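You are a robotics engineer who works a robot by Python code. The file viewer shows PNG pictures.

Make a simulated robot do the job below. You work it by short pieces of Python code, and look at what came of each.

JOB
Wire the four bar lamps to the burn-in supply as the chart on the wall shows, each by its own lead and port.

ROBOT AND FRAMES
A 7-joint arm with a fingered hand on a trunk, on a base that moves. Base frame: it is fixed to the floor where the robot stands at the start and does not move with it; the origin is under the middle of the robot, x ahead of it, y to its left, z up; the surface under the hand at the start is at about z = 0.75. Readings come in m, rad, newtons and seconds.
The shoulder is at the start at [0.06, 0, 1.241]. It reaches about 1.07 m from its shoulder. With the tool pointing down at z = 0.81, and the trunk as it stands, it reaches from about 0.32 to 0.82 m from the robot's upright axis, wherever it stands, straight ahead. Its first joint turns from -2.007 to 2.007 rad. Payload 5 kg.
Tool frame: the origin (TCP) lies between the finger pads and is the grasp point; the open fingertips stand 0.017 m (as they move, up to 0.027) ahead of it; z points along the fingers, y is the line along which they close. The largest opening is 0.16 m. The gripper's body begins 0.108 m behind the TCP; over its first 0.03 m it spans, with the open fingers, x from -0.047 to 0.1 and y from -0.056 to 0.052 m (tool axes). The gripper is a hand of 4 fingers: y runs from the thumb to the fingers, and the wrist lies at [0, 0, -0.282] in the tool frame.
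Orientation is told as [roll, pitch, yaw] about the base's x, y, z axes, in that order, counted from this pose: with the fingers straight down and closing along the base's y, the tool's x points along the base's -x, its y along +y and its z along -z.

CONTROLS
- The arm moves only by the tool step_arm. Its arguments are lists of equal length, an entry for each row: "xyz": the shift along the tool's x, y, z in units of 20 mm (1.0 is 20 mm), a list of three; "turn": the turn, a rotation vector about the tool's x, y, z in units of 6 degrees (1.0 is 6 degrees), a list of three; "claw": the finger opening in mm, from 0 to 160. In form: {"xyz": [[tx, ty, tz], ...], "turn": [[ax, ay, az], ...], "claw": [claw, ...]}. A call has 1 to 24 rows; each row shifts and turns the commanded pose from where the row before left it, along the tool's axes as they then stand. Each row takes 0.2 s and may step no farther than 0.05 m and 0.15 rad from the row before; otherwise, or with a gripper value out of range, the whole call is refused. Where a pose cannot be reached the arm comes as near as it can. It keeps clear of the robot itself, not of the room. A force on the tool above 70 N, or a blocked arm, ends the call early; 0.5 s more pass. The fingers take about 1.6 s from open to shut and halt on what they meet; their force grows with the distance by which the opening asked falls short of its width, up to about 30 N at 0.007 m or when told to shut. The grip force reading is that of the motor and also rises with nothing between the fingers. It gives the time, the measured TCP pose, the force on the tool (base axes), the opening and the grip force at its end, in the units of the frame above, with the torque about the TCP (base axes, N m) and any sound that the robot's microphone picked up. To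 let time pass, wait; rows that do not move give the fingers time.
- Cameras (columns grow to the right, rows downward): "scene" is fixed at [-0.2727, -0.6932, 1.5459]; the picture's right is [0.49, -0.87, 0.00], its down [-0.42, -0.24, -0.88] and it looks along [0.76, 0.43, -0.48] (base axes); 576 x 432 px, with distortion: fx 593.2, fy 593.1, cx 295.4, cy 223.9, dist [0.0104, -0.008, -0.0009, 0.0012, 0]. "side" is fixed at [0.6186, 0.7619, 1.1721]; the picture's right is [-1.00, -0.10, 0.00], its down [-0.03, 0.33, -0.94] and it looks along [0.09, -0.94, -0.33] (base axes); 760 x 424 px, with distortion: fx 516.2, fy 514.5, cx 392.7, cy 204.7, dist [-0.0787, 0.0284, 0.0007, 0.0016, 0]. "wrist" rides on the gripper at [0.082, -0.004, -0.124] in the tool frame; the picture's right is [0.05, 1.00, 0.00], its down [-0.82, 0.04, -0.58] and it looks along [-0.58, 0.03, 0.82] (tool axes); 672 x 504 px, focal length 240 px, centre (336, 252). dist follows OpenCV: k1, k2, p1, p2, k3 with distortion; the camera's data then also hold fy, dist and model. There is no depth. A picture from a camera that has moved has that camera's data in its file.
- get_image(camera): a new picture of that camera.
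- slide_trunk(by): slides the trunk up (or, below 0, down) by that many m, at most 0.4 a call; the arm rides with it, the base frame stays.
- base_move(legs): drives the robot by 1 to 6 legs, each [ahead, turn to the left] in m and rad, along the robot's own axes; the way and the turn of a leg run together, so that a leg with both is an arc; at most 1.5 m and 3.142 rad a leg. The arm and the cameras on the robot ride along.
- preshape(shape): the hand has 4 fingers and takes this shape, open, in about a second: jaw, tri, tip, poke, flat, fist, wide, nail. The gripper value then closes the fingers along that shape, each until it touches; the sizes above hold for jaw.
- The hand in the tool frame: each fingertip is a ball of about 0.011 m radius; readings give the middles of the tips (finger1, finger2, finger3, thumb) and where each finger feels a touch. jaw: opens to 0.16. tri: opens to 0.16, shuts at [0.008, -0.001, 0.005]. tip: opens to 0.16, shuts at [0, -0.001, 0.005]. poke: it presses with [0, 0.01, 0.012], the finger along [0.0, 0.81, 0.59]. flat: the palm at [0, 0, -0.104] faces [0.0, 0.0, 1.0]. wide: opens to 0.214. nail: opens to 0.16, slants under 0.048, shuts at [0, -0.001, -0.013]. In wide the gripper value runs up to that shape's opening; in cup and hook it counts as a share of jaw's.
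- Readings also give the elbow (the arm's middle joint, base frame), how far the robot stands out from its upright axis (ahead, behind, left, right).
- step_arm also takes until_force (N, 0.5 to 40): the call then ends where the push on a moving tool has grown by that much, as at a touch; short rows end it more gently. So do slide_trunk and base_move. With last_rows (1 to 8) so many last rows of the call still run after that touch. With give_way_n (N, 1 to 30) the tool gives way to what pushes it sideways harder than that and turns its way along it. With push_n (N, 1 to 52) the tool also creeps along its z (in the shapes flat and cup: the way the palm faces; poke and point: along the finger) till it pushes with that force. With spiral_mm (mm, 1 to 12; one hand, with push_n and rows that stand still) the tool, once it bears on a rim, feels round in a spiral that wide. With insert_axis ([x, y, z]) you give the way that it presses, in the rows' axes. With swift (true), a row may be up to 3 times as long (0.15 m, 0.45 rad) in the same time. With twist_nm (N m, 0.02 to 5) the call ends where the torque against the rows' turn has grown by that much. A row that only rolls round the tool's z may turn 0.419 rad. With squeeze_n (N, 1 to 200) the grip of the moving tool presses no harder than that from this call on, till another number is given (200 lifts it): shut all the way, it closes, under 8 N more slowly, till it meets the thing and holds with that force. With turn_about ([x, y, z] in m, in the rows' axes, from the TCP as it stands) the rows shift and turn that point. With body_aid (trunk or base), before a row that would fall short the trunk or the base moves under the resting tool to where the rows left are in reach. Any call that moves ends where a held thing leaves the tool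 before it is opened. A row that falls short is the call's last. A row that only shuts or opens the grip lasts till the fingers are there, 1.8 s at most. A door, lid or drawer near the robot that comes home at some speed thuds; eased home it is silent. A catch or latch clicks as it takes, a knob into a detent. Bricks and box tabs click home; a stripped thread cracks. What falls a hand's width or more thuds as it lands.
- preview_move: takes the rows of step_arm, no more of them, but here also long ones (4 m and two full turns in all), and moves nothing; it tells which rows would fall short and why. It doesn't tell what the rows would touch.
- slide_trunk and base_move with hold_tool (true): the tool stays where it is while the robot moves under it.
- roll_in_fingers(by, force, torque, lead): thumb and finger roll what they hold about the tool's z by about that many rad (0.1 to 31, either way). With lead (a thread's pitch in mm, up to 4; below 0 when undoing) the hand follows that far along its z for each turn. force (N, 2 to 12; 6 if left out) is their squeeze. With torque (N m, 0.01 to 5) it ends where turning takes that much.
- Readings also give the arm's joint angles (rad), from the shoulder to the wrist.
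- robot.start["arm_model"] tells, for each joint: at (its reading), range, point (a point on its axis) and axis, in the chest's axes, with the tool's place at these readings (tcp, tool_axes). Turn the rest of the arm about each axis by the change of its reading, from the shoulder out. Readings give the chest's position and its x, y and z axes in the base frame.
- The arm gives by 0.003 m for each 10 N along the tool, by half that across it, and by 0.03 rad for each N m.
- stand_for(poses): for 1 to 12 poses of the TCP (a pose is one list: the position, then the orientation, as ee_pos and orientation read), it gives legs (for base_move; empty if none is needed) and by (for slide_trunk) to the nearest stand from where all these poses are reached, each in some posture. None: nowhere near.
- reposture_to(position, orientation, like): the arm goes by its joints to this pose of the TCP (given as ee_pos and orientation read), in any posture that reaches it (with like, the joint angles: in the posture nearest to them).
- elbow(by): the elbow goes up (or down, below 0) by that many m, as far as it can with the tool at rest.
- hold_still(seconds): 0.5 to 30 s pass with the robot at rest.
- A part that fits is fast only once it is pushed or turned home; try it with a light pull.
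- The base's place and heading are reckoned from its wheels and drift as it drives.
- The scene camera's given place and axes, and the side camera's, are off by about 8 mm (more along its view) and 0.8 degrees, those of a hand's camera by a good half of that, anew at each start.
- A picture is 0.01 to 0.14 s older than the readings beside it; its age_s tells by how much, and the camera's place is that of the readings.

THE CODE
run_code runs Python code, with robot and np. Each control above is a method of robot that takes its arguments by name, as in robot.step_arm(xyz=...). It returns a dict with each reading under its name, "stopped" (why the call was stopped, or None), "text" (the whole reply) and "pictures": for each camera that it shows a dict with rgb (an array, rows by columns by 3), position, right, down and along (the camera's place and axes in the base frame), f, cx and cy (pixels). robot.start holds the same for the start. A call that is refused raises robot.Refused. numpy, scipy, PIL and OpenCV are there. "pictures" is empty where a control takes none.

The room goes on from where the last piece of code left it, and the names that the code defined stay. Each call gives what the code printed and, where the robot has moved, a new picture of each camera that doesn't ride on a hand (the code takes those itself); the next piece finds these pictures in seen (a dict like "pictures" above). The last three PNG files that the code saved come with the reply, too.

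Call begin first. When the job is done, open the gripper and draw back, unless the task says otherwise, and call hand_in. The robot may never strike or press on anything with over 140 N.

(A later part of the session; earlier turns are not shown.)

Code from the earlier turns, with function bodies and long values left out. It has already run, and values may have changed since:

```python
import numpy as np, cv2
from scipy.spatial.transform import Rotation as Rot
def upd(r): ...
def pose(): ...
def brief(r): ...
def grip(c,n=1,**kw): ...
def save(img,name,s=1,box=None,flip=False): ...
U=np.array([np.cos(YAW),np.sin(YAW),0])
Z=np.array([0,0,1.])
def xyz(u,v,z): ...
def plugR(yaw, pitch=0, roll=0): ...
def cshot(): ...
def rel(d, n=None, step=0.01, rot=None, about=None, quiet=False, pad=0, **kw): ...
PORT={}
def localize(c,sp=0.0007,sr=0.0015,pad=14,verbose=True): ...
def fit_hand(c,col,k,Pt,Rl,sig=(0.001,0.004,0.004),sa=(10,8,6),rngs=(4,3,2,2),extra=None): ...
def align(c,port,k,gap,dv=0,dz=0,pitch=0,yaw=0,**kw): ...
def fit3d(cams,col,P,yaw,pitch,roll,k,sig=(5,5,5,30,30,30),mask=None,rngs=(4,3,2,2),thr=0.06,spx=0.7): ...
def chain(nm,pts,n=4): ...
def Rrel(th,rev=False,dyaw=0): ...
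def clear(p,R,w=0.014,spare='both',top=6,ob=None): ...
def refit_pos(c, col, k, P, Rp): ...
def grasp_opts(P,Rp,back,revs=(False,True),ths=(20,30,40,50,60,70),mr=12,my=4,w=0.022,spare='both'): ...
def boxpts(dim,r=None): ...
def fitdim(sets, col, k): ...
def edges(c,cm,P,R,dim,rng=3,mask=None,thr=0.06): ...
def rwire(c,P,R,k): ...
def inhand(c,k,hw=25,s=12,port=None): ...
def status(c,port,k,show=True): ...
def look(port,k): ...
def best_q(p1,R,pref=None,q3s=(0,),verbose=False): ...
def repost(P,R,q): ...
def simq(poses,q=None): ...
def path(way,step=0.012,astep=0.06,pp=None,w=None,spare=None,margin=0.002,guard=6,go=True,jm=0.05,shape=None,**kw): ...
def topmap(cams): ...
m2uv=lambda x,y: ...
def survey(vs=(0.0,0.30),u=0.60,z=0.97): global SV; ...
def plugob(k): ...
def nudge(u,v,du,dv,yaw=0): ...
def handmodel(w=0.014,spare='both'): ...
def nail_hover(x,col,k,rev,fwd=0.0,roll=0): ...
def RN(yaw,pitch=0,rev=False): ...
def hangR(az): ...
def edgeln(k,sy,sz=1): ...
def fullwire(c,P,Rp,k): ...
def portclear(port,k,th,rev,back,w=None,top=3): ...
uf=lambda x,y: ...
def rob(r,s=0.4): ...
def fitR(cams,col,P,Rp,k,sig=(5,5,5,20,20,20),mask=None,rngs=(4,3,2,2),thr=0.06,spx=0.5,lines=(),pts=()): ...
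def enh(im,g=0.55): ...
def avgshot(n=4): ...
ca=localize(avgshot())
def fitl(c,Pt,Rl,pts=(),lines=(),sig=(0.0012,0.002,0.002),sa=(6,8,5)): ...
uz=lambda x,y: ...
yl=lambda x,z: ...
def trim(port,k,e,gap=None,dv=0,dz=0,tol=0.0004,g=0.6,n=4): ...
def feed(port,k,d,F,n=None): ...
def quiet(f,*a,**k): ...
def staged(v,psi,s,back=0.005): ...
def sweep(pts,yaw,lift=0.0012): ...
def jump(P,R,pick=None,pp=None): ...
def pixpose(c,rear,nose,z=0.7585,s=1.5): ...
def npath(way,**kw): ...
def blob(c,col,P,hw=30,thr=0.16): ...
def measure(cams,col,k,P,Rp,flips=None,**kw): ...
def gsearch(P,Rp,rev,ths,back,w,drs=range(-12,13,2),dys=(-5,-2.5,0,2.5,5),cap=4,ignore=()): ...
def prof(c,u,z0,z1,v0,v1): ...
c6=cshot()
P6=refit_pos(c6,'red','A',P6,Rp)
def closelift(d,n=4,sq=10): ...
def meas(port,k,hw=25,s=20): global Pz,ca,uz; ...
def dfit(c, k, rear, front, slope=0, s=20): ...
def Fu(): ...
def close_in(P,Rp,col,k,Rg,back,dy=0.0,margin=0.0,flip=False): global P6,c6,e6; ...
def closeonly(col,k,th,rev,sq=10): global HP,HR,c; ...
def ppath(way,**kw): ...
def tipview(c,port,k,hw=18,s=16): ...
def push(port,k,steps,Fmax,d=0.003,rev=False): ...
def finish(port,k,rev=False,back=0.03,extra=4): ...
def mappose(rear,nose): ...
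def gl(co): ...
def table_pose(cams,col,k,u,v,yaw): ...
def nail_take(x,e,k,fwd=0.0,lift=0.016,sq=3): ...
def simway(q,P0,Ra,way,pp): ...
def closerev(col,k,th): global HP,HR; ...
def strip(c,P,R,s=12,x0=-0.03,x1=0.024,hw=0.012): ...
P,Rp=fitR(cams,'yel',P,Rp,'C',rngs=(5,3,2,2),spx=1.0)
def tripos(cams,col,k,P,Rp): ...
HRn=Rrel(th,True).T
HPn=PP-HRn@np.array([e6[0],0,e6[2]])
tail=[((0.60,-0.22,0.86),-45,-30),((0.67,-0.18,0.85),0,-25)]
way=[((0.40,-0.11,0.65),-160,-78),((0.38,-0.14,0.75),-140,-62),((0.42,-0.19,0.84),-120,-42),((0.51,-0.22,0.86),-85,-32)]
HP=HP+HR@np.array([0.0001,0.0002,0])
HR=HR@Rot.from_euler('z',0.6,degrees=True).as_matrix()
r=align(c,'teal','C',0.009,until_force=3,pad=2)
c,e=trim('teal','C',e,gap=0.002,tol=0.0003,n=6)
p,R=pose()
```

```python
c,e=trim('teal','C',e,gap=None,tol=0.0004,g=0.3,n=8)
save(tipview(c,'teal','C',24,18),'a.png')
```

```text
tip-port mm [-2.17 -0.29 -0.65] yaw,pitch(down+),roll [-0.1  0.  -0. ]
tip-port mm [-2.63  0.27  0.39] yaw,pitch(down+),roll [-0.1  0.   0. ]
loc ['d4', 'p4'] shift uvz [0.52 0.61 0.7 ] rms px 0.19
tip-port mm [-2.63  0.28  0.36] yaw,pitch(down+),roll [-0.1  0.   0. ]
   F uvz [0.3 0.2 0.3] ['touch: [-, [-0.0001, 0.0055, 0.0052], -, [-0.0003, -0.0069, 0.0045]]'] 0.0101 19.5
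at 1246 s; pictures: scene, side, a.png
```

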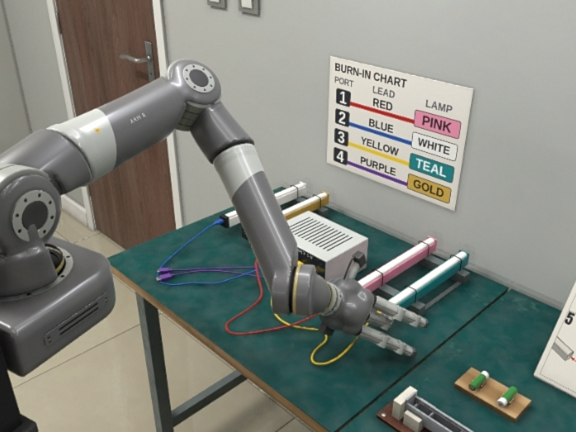

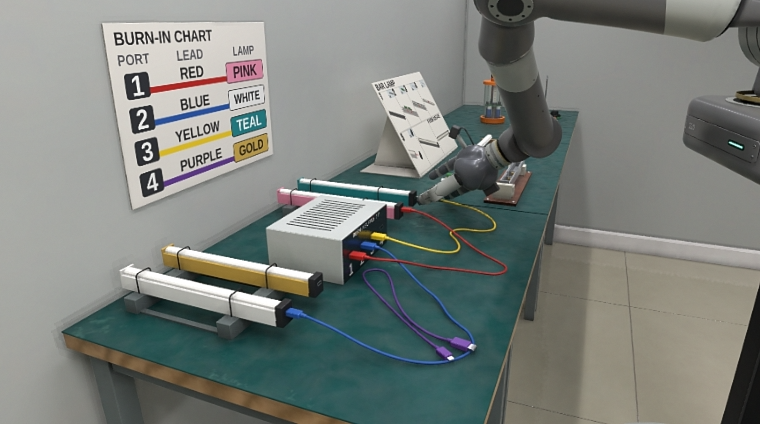

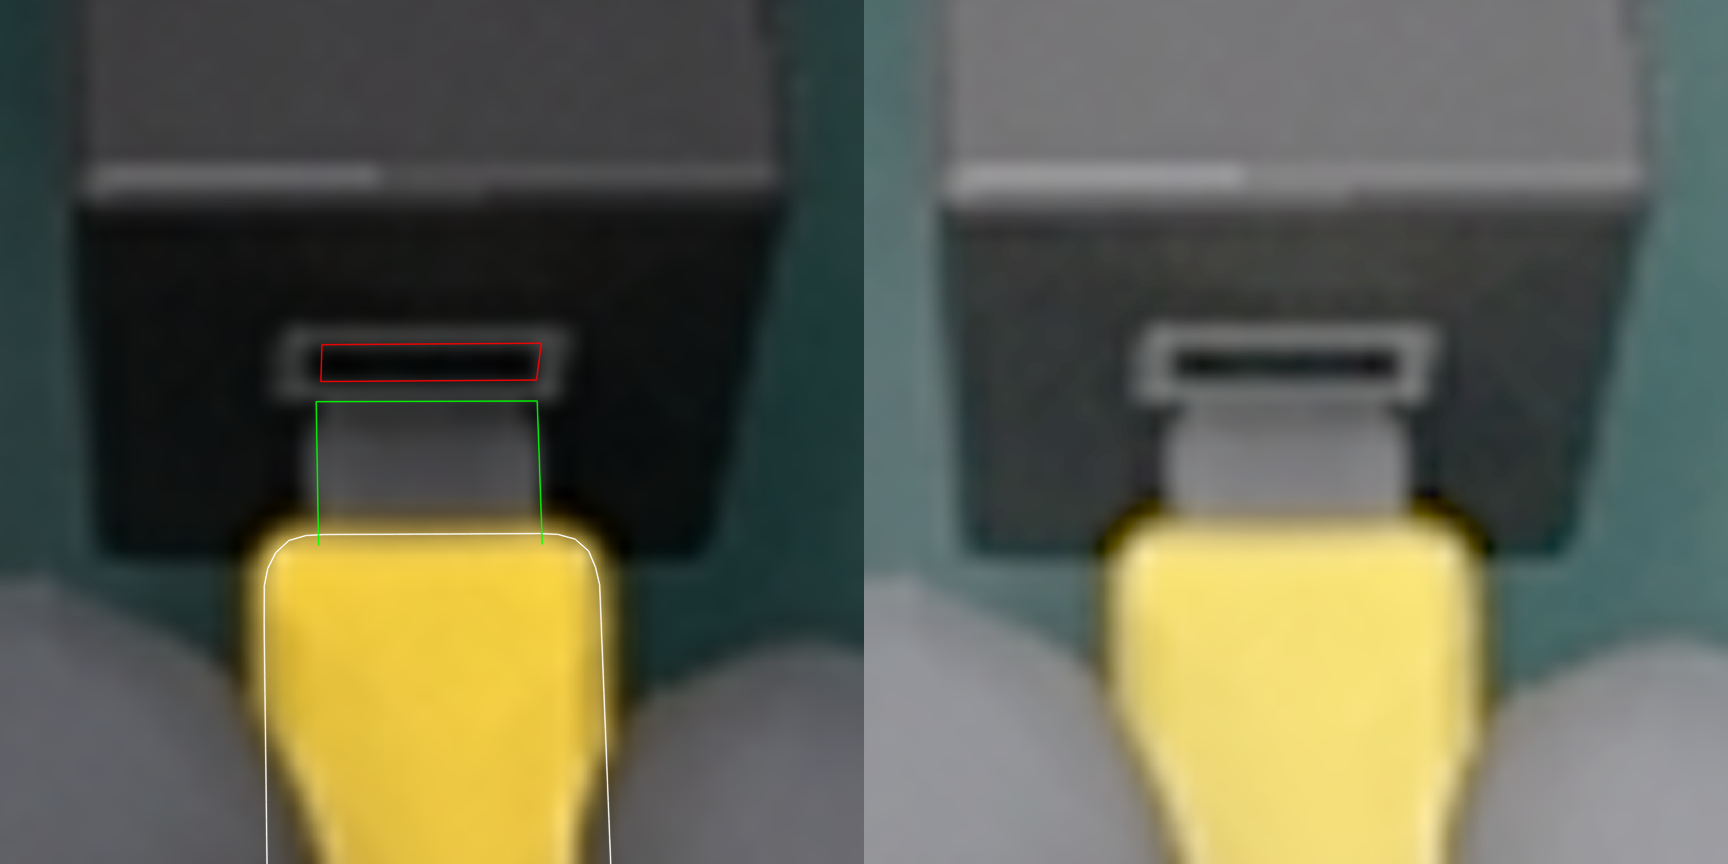

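```python
c,e,snap=push('teal','C',3,2.0,d=0.0018,rev=True)
save(tipview(c,'teal','C',24,18),'b.png')
```

```text
tip-port mm [-0.49  0.18  0.05] yaw,pitch(down+),roll [-0.1  0.   0. ]
   F [-1.4 -0.7 -0.3] [] ['touch: [-, [-0.0001, 0.0053, 0.0043], -, [-0.0003, -0.0069, 0.0034]]'] 0.0101
tip-port mm [0.38 0.31 0.01] yaw,pitch(down+),roll [-0.1  0.  -0. ]
   F [-2.3 -0.5 -0.6] [] ['touch: [-, [-0.0003, 0.0054, 0.0055], -, [0.0012, -0.0072, 0.0044]]'] 0.0101
at 1249 s; pictures: scene, side, a.png, b.png
```

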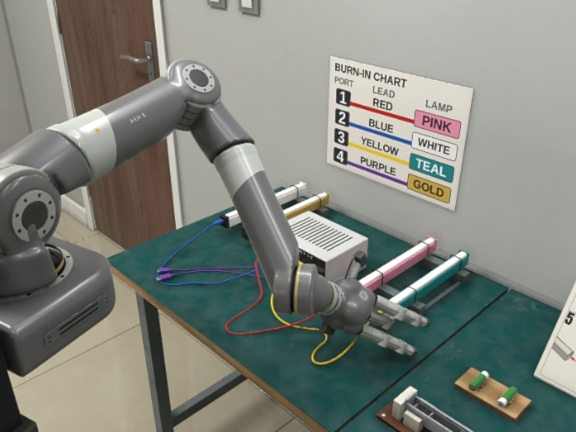

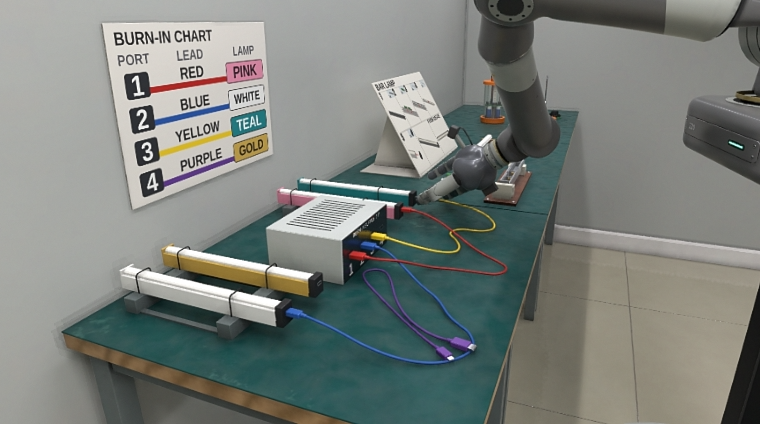

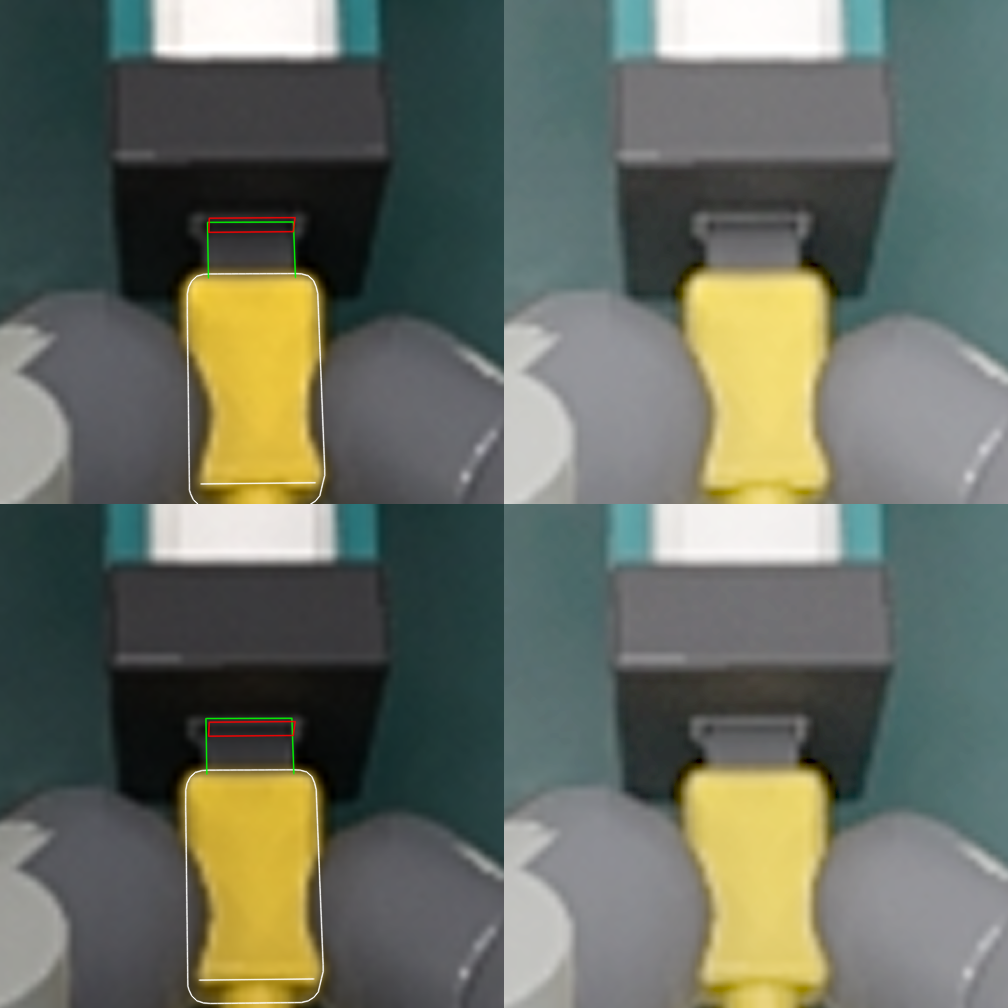

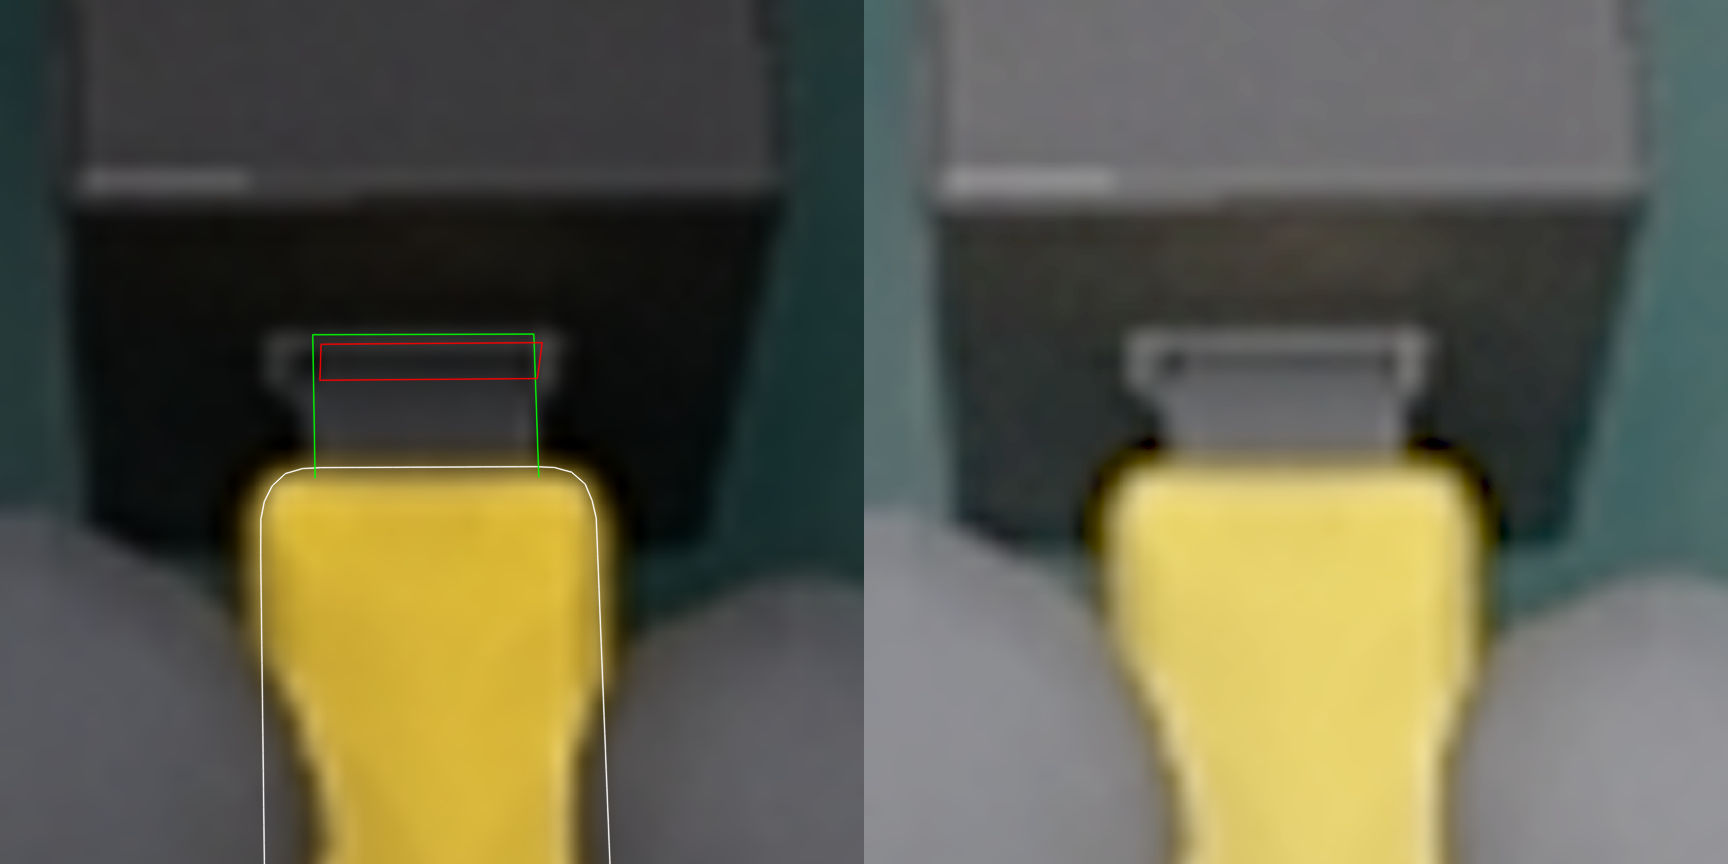

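```python
c,e,snap=push('teal','C',3,6.0,d=0.002,rev=True)
save(tipview(c,'teal','C',24,18),'b.png')
```

```text
tip-port mm [ 0.86 -0.06  0.74] yaw,pitch(down+),roll [-0.2  0.1 -0.1]
   F [-4.1 -0.8 -0.4] [] ['touch: [-, [0.0002, 0.0069, 0.0051], -, [0.0001, -0.0073, 0.0041]]'] 0.0101
tip-port mm [ 1.01  0.36 -0.23] yaw,pitch(down+),roll [-0.1  0.1 -0. ]
   F [-6.4  1.   0.2] [] ['touch: [-, [-0.0005, 0.0051, 0.005], -, [0.0005, -0.0064, 0.0035]]'] 0.0102
at 1252 s; pictures: scene, side, a.png, b.png
```

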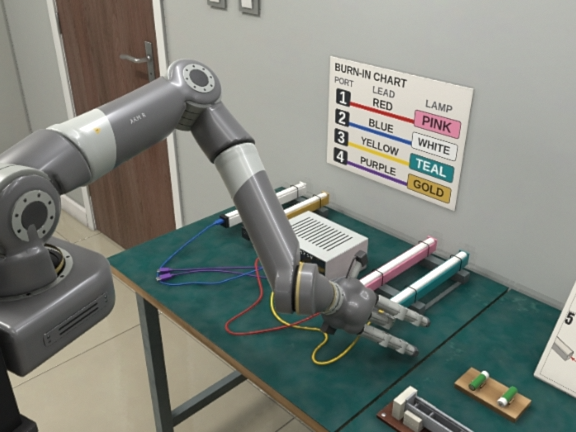

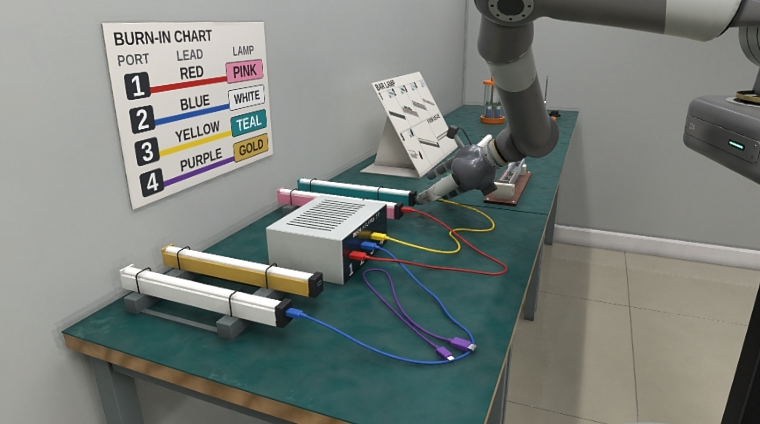

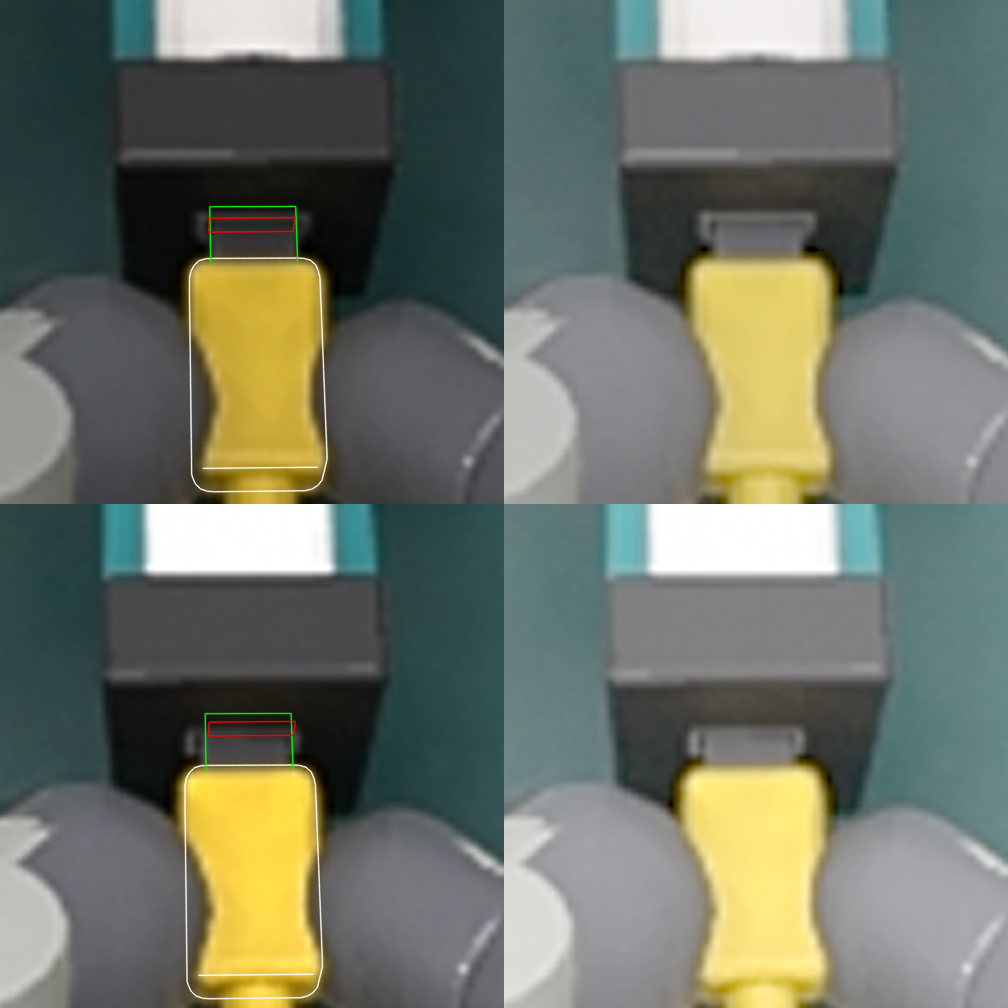

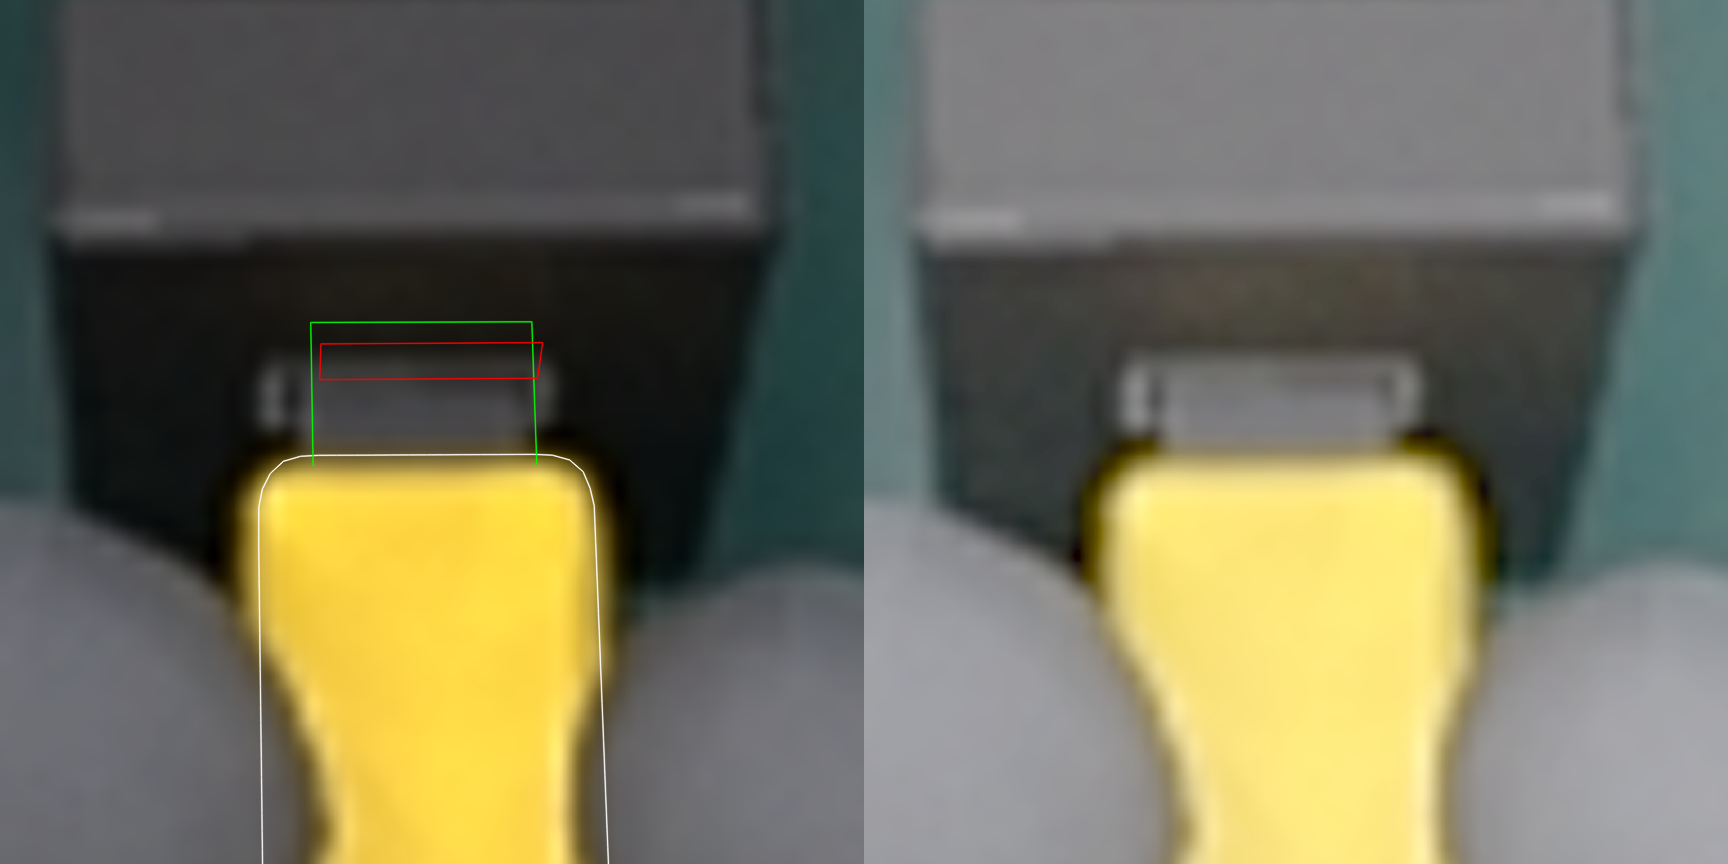

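```python
c,e,snap=push('teal','C',4,10.5,d=0.002,rev=True)
save(tipview(c,'teal','C',24,18),'b.png')
```

```text
tip-port mm [ 2.87 -0.25  0.85] yaw,pitch(down+),roll [-0.2  0.2 -0. ]
   F [-8.6  0.3 -0.5] [] ['touch: [-, [0.0003, 0.006, 0.0048], -, [-0.0004, -0.0068, 0.0037]]'] 0.0105
tip-port mm [ 3.51 -0.14  1.  ] yaw,pitch(down+),roll [-0.3  0.4 -0. ]
   F [-9.8 -0.1 -1.1] [] ['touch: [-, [0.0, 0.0053, 0.0051], -, [0.0005, -0.0063, 0.0038]]'] 0.0106
tip-port mm [4.36 0.1  1.05] yaw,pitch(down+),roll [-0.2  0.4 -0.1]
   F [-12.7   0.3  -1.3] [] ['touch: [-, [0.0004, 0.0061, 0.005], -, [0.0001, -0.0072, 0.0037]]'] 0.0104
at 1257 s; pictures: scene, side, a.png, b.png
```

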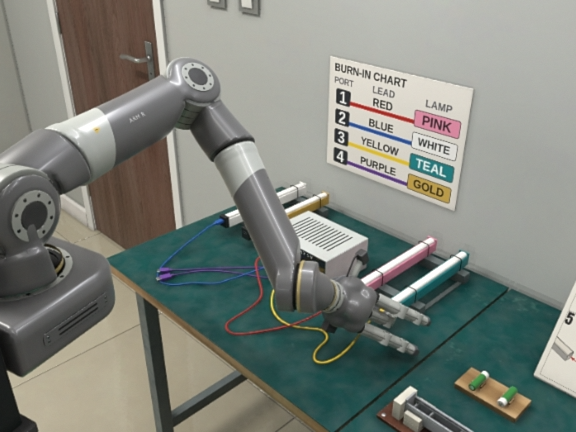

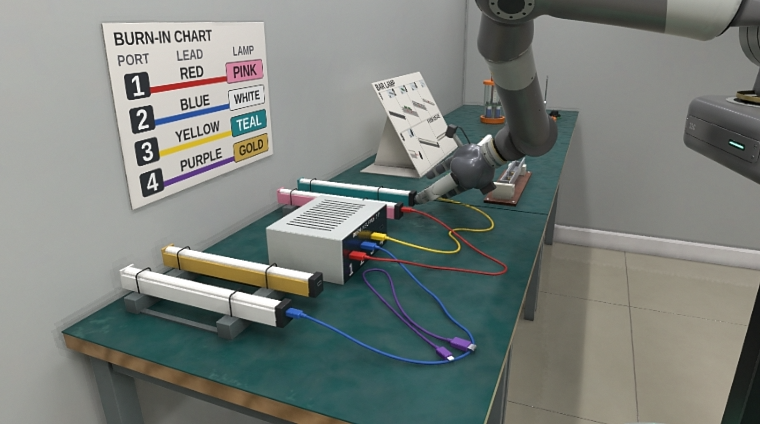

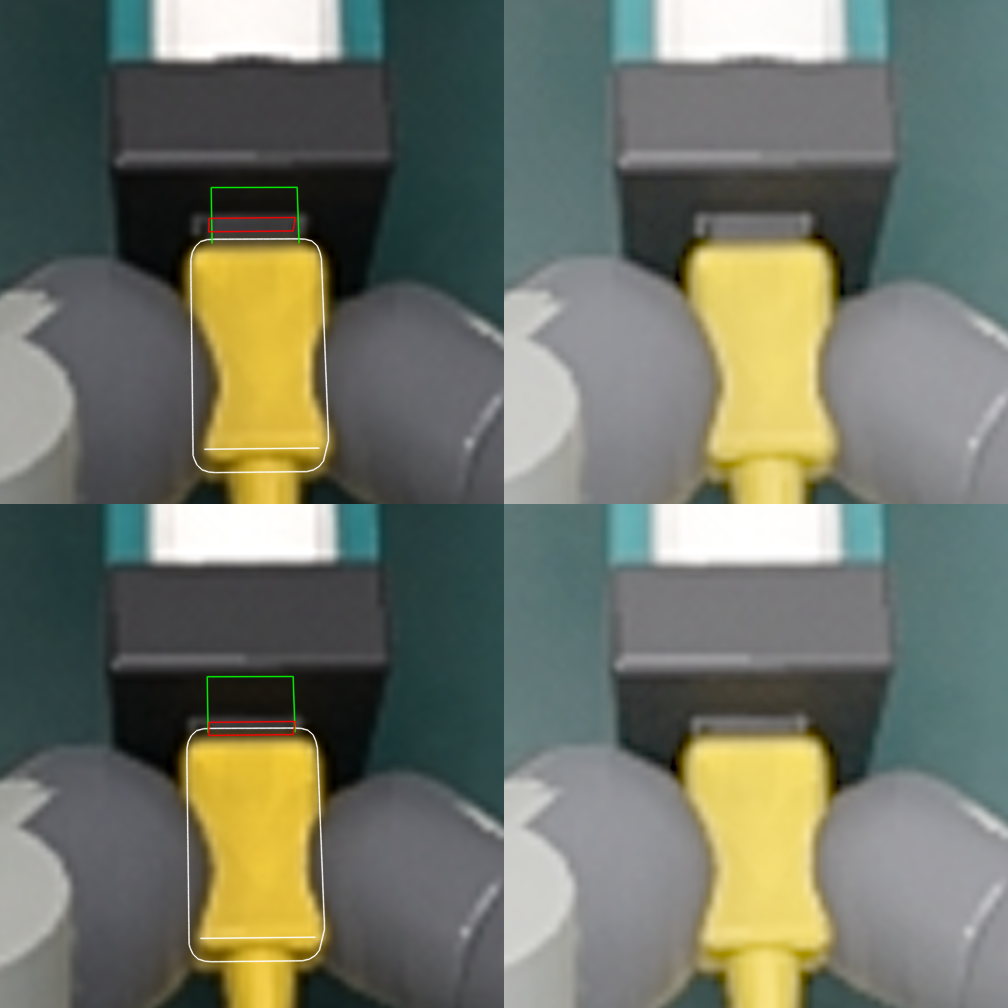

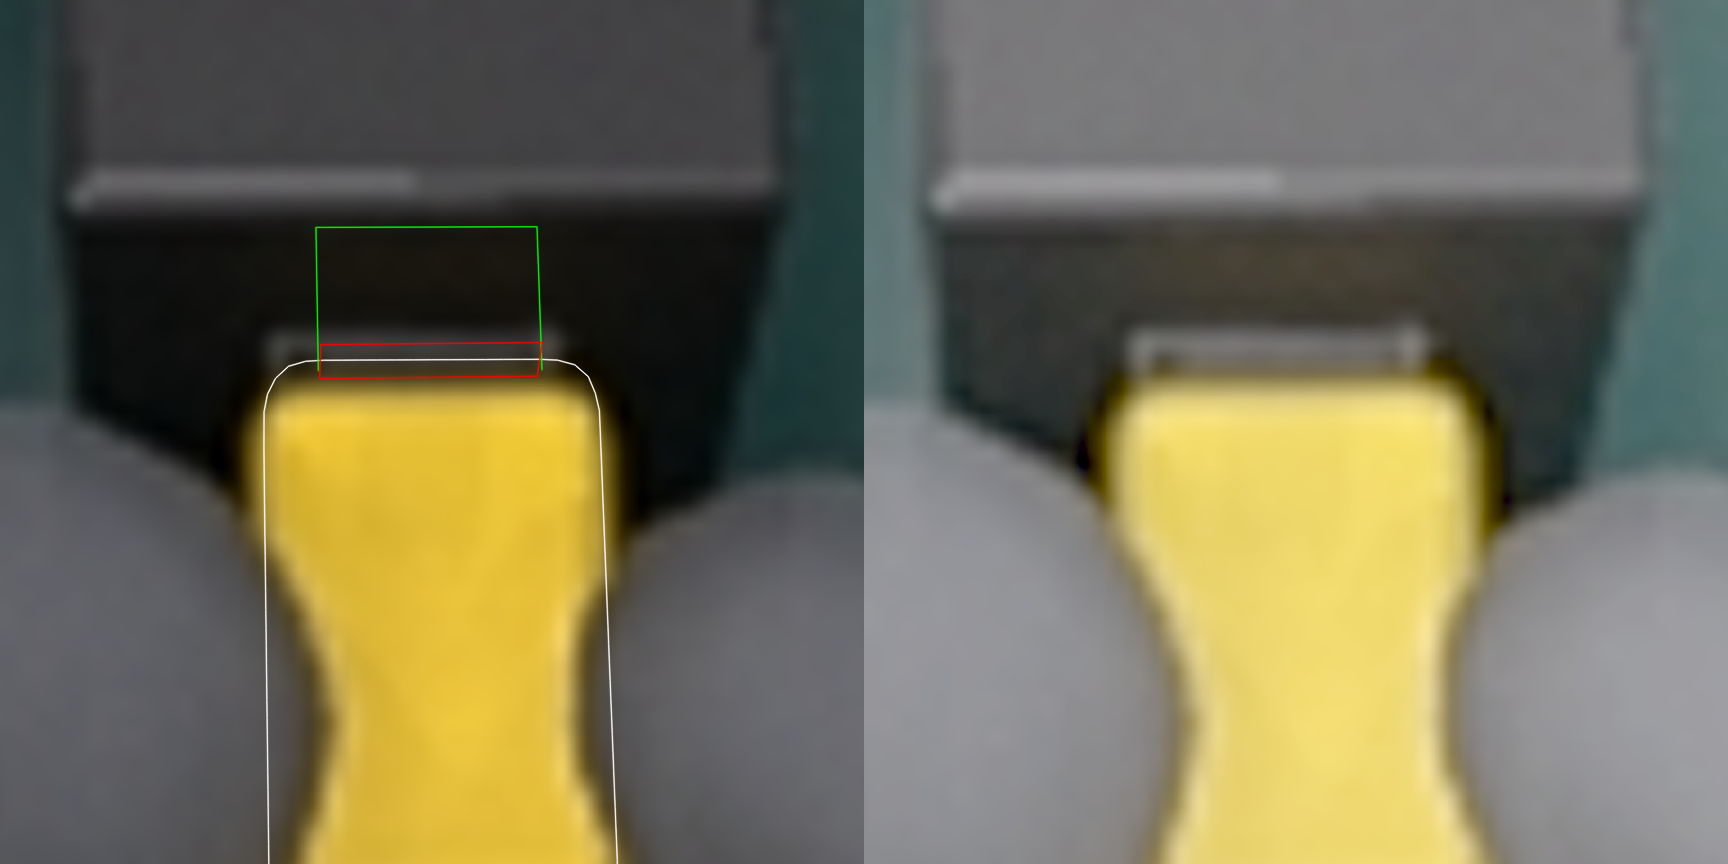

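```python
r=rel(-Z*0.0008,n=2,pad=2,quiet=True);print([l for l in r['text'].split('\n') if l.startswith('heard')])
c,e=look('teal','C')
save(tipview(c,'teal','C',36,12),'b.png')
save(np.hstack([strip(c6,P6,Rp,s=18),strip(c,PORT['teal']-U*0.0135,plugR(0),s=18)]),'a.png')
```

```text
['heard: snap']
loc ['d4'] shift uvz [ 0.61 -0.08  0.08] rms px 0.02
tip-port mm [6.8  0.26 0.74] yaw,pitch(down+),roll [-0.2  0.3 -0.1]
   F uvz [-9.2 -0.8 -1.4] ['touch: [-, [0.0003, 0.0054, 0.005], -, [0.0002, -0.0072, 0.0048]]'] 0.0097 19.9
at 1258 s; pictures: scene, side, b.png, a.png
```

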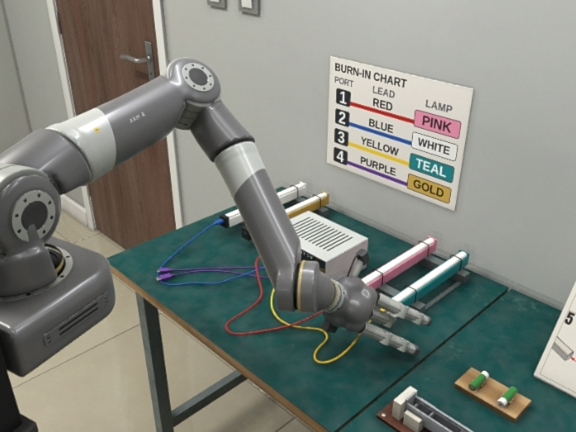

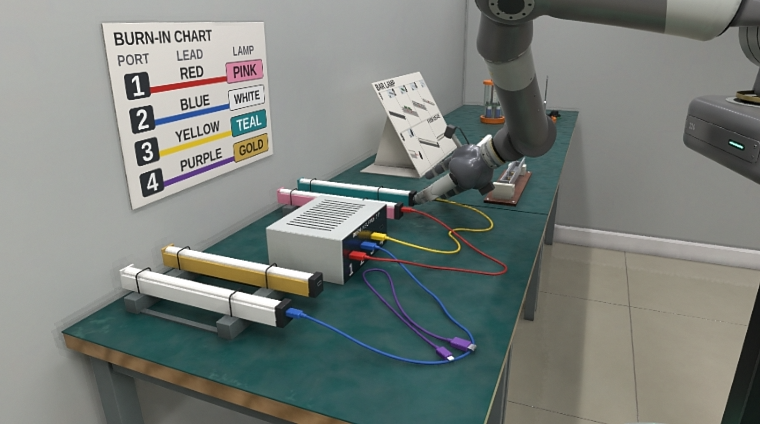

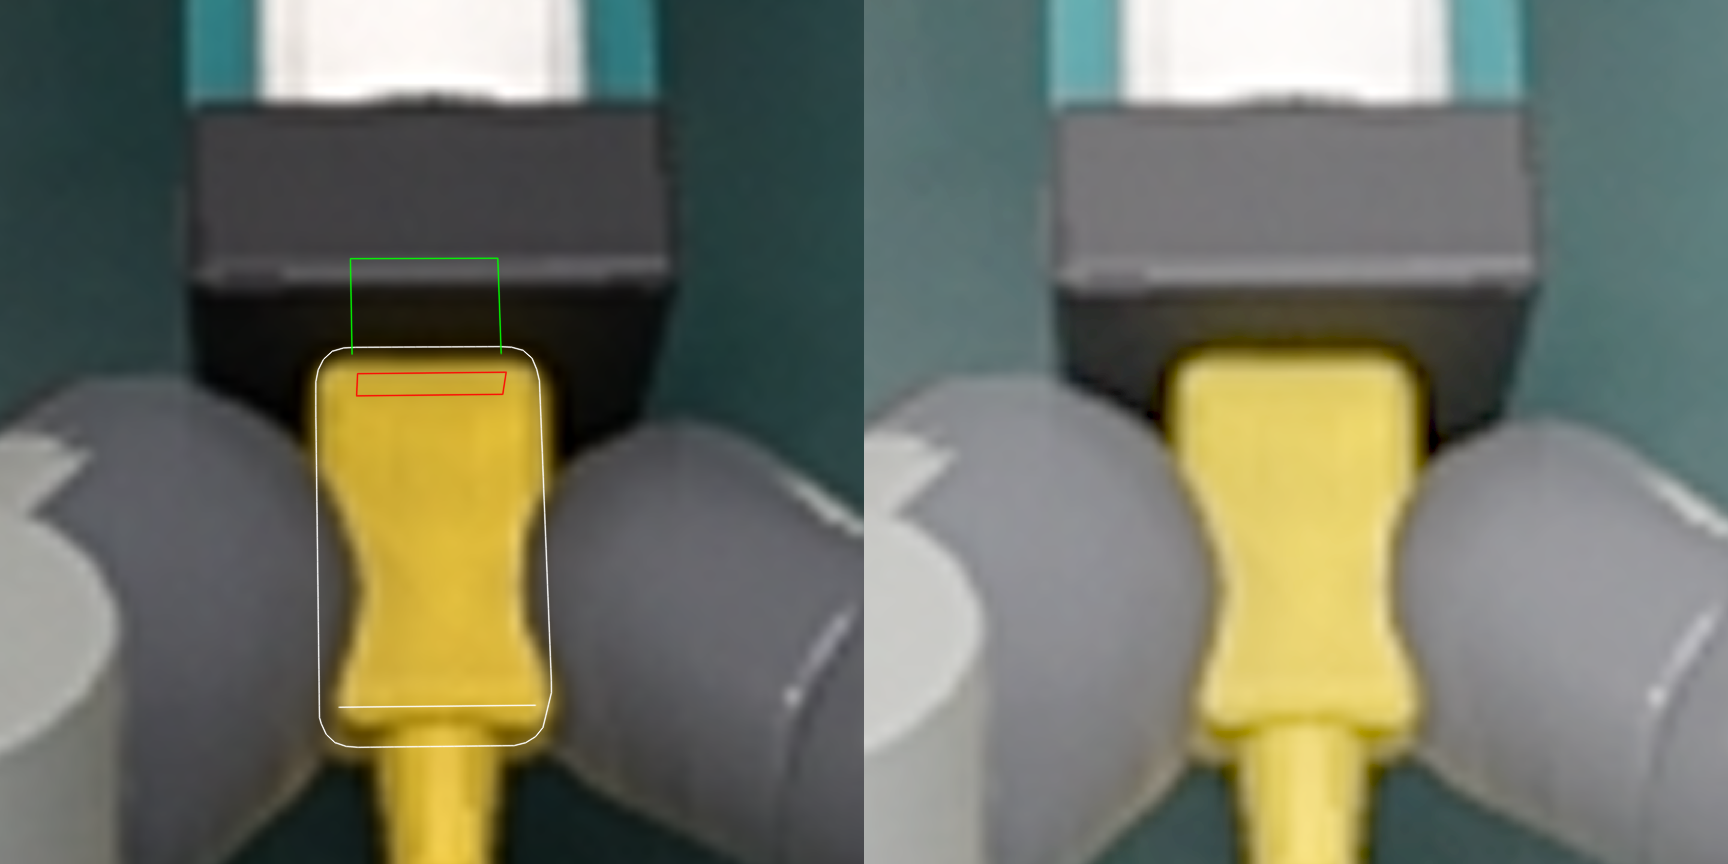

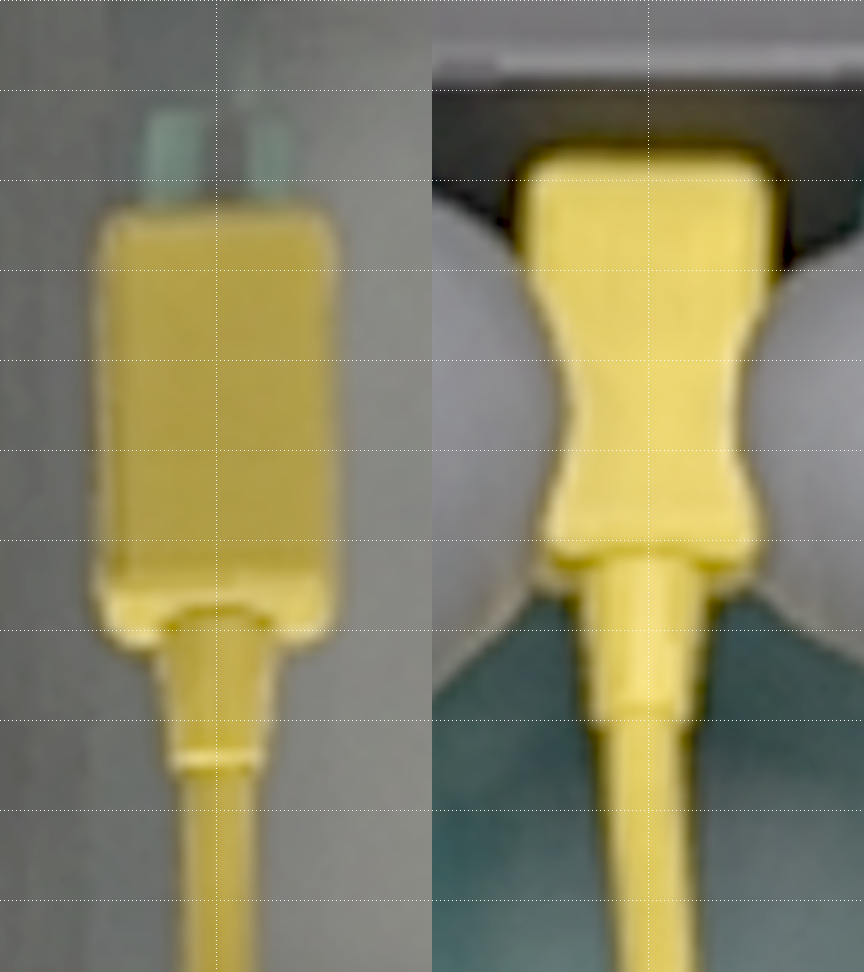

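```python
finish('teal','C',rev=True)
```

```text
tip-port mm [ 7.17 -0.01 -0.17] yaw,pitch(down+),roll [-0.2  0.3 -0.1]
   F [-12.8   0.5  -0.4] [] ['touch: [-, [0.0002, 0.0064, 0.0051], -, [0.0002, -0.0075, 0.0044]]'] 0.0097
tip-port mm [ 6.58  0.18 -0.66] yaw,pitch(down+),roll [-0.2 -0.1  0.1]
   F [-5.4  0.4  0.7] [] ['touch: [-, [-0.0007, 0.0065, 0.0057], -, [-0.0002, -0.0061, 0.0035]]'] 0.0098
tip-port mm [5.6  0.39 0.31] yaw,pitch(down+),roll [-0.2 -0.3 -0.1]
   F [ 2.6 -2.4  0.3] [] ['touch: [-, [-0.0001, 0.0057, 0.0047], -, [-0.0002, -0.0065, 0.0037]]'] 0.009
tip-port mm [5.92 0.36 0.43] yaw,pitch(down+),roll [-0.2 -0.1 -0.1]
   F [ 1.3 -2.1 -0.3] [] ['touch: [-, [-0.0003, 0.0059, 0.0052], -, [-0.0001, -0.0076, 0.0045]]'] 0.009
t 1266.3 pos [0.6637, -0.3668, 0.7975] ori [0.003, 0.943, 2.812] F [0.0, 0.7, 0.2] T [0.01, 0.01, -0.02] w 0.0157 gf 0.1 stop: None ['mean force: [0.27, -1.08, -0.15]']
t 1267.8 pos [0.6461, -0.3602, 0.8212] ori [0.002, 0.945, 2.81] F [-0.2, 0.7, 0.3] T [-0.02, -0.02, -0.01] w 0.017 gf 0.0 stop: None []
rows 4 least clearance ('fnail/teal_plug', 24.4, 1) joint margin (0.36, 4) q end [-0.1  1.2 -1.   2.2  2.2  1.5 -1.1]
t 1270.7 pos [0.6503, -0.3614, 0.8798] ori [0.0, 0.945, 2.81] F [-0.1, -0.9, 0.3] T [0.03, 0.02, -0.04] w 0.017 gf 0.0 stop: None []
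   q [-0.091, 1.178, -0.955, 2.197, 2.185, 1.456, -1.066]
loc ['d4', 'p4', 'vent'] shift uvz [0.26 0.27 0.04] rms px 0.73
at 1271 s; pictures: scene, side, b.png
```

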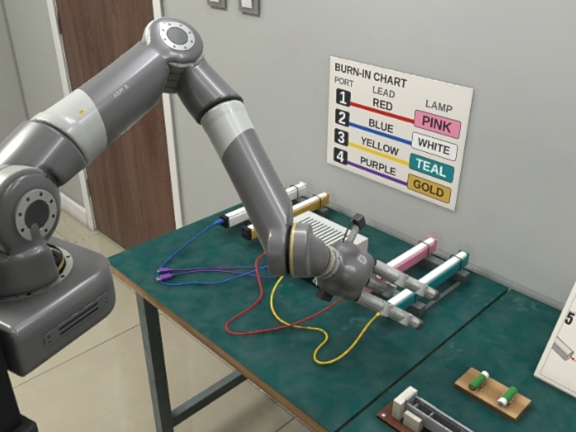

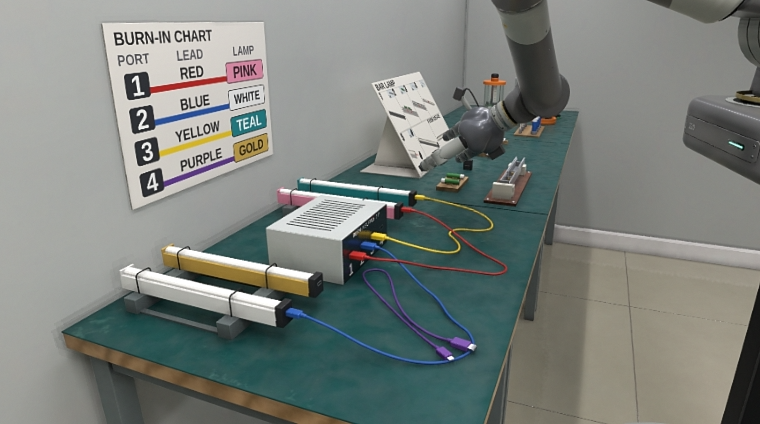

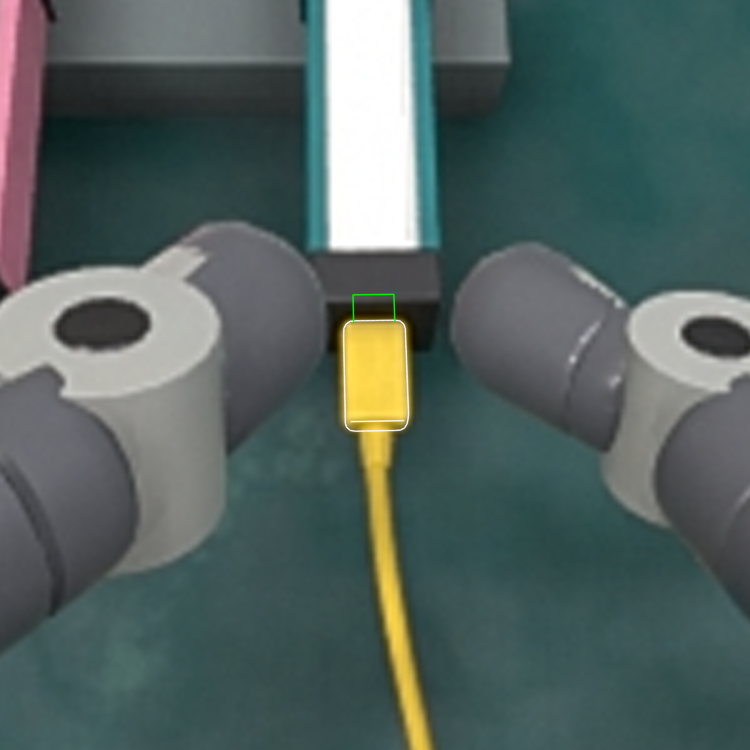

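```python
path([(xyz(0.62,-0.12,0.95),plugR(0,-40)@HR.T)],guard=0,step=0.03,astep=0.12)
r=upd(robot.slide_trunk(by=0.13,hold_tool=True));print(r['joint angles'],r['chest position'])
for th_ in (35,40,45,50,55,60):
    print('gold',th_,portclear('gold','C',th_,False,0.004,top=5))
for th_ in (40,45,50,55,60):
    print('p4',th_,portclear('p4','A',th_,True,0.005,top=5))
```

```text
rows 6 least clearance ('fnail/teal_boot', 78.3, 1) joint margin (0.32, 4) q end [-0.4  0.8 -1.3  2.2  1.   1.  -0. ]
t 1272.9 pos [0.5617, -0.2801, 0.9598] ori [0.044, 0.247, 2.84] F [-0.2, -0.6, -0.7] T [0.02, -0.02, 0.03] w 0.017 gf 0.0 stop: None []
   q [-0.445, 0.859, -1.326, 2.171, 1.023, 1.058, -0.044]
[-0.284, 1.073, -1.058, 2.161, 1.424, 0.97, -0.257] [0.0882, -0.0002, 1.3045]
gold 35 [('f3in/white_top', -5.8), ('f3in/white_cap', -5.8), ('f3in/white', -1.8), ('fnail/gold_cap', 2.7), ('fnail/gold', 3.0)]
gold 40 [('f3in/white_top', -3.7), ('f3in/white_cap', -3.7), ('f3in/white', -0.9), ('fnail/gold_cap', 2.3), ('fnail/gold', 2.6)]
gold 45 [('f3in/white_cap', -1.9), ('f3in/white_top', -1.9), ('f3in/white', 1.3), ('fnail/gold_cap', 1.9), ('fnail/gold', 2.3)]
gold 50 [('f3in/white_cap', -0.6), ('f3in/white_top', -0.2), ('fnail/gold_cap', 1.7), ('fnail/gold', 2.1), ('f3in/white', 3.4)]
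gold 55 [('f3in/white_top', 1.4), ('f3in/white_cap', 1.4), ('fnail/gold_cap', 1.6), ('fnail/gold', 2.0), ('f2/gold_cap', 3.5)]
gold 60 [('fnail/gold_cap', 1.5), ('fnail/gold', 1.9), ('f3in/white_top', 2.7), ('f3in/white_cap', 2.7), ('f2/gold_cap', 3.5)]
p4 40 [('f1in/pink_cap', -4.9), ('thumb/p3_plug', -2.0), ('f1in/pink_top', -1.4), ('f1in/pink', -1.3), ('thumb/p3_boot', 2.4)]
p4 45 [('f1in/pink_cap', -3.1), ('thumb/p3_plug', -2.4), ('f1in/pink_top', -1.4), ('f1in/pink', 0.9), ('thumb/p3_boot', 1.8)]
p4 50 [('thumb/p3_plug', -2.6), ('f1in/pink_top', -1.0), ('f1in/pink_cap', -1.0), ('thumb/p3_boot', 0.7), ('tnail/supply', 2.5)]
p4 55 [('thumb/p3_plug', -2.8), ('thumb/p3_boot', -0.4), ('f1in/pink_top', 1.0), ('f1in/pink_cap', 1.0), ('tnail/supply', 2.2)]
p4 60 [('thumb/p3_plug', -2.9), ('thumb/p3_boot', -1.4), ('tnail/supply', 2.1), ('f1in/pink_top', 2.9), ('f1in/pink_cap', 2.9)]
at 1275 s; pictures: scene, side
```

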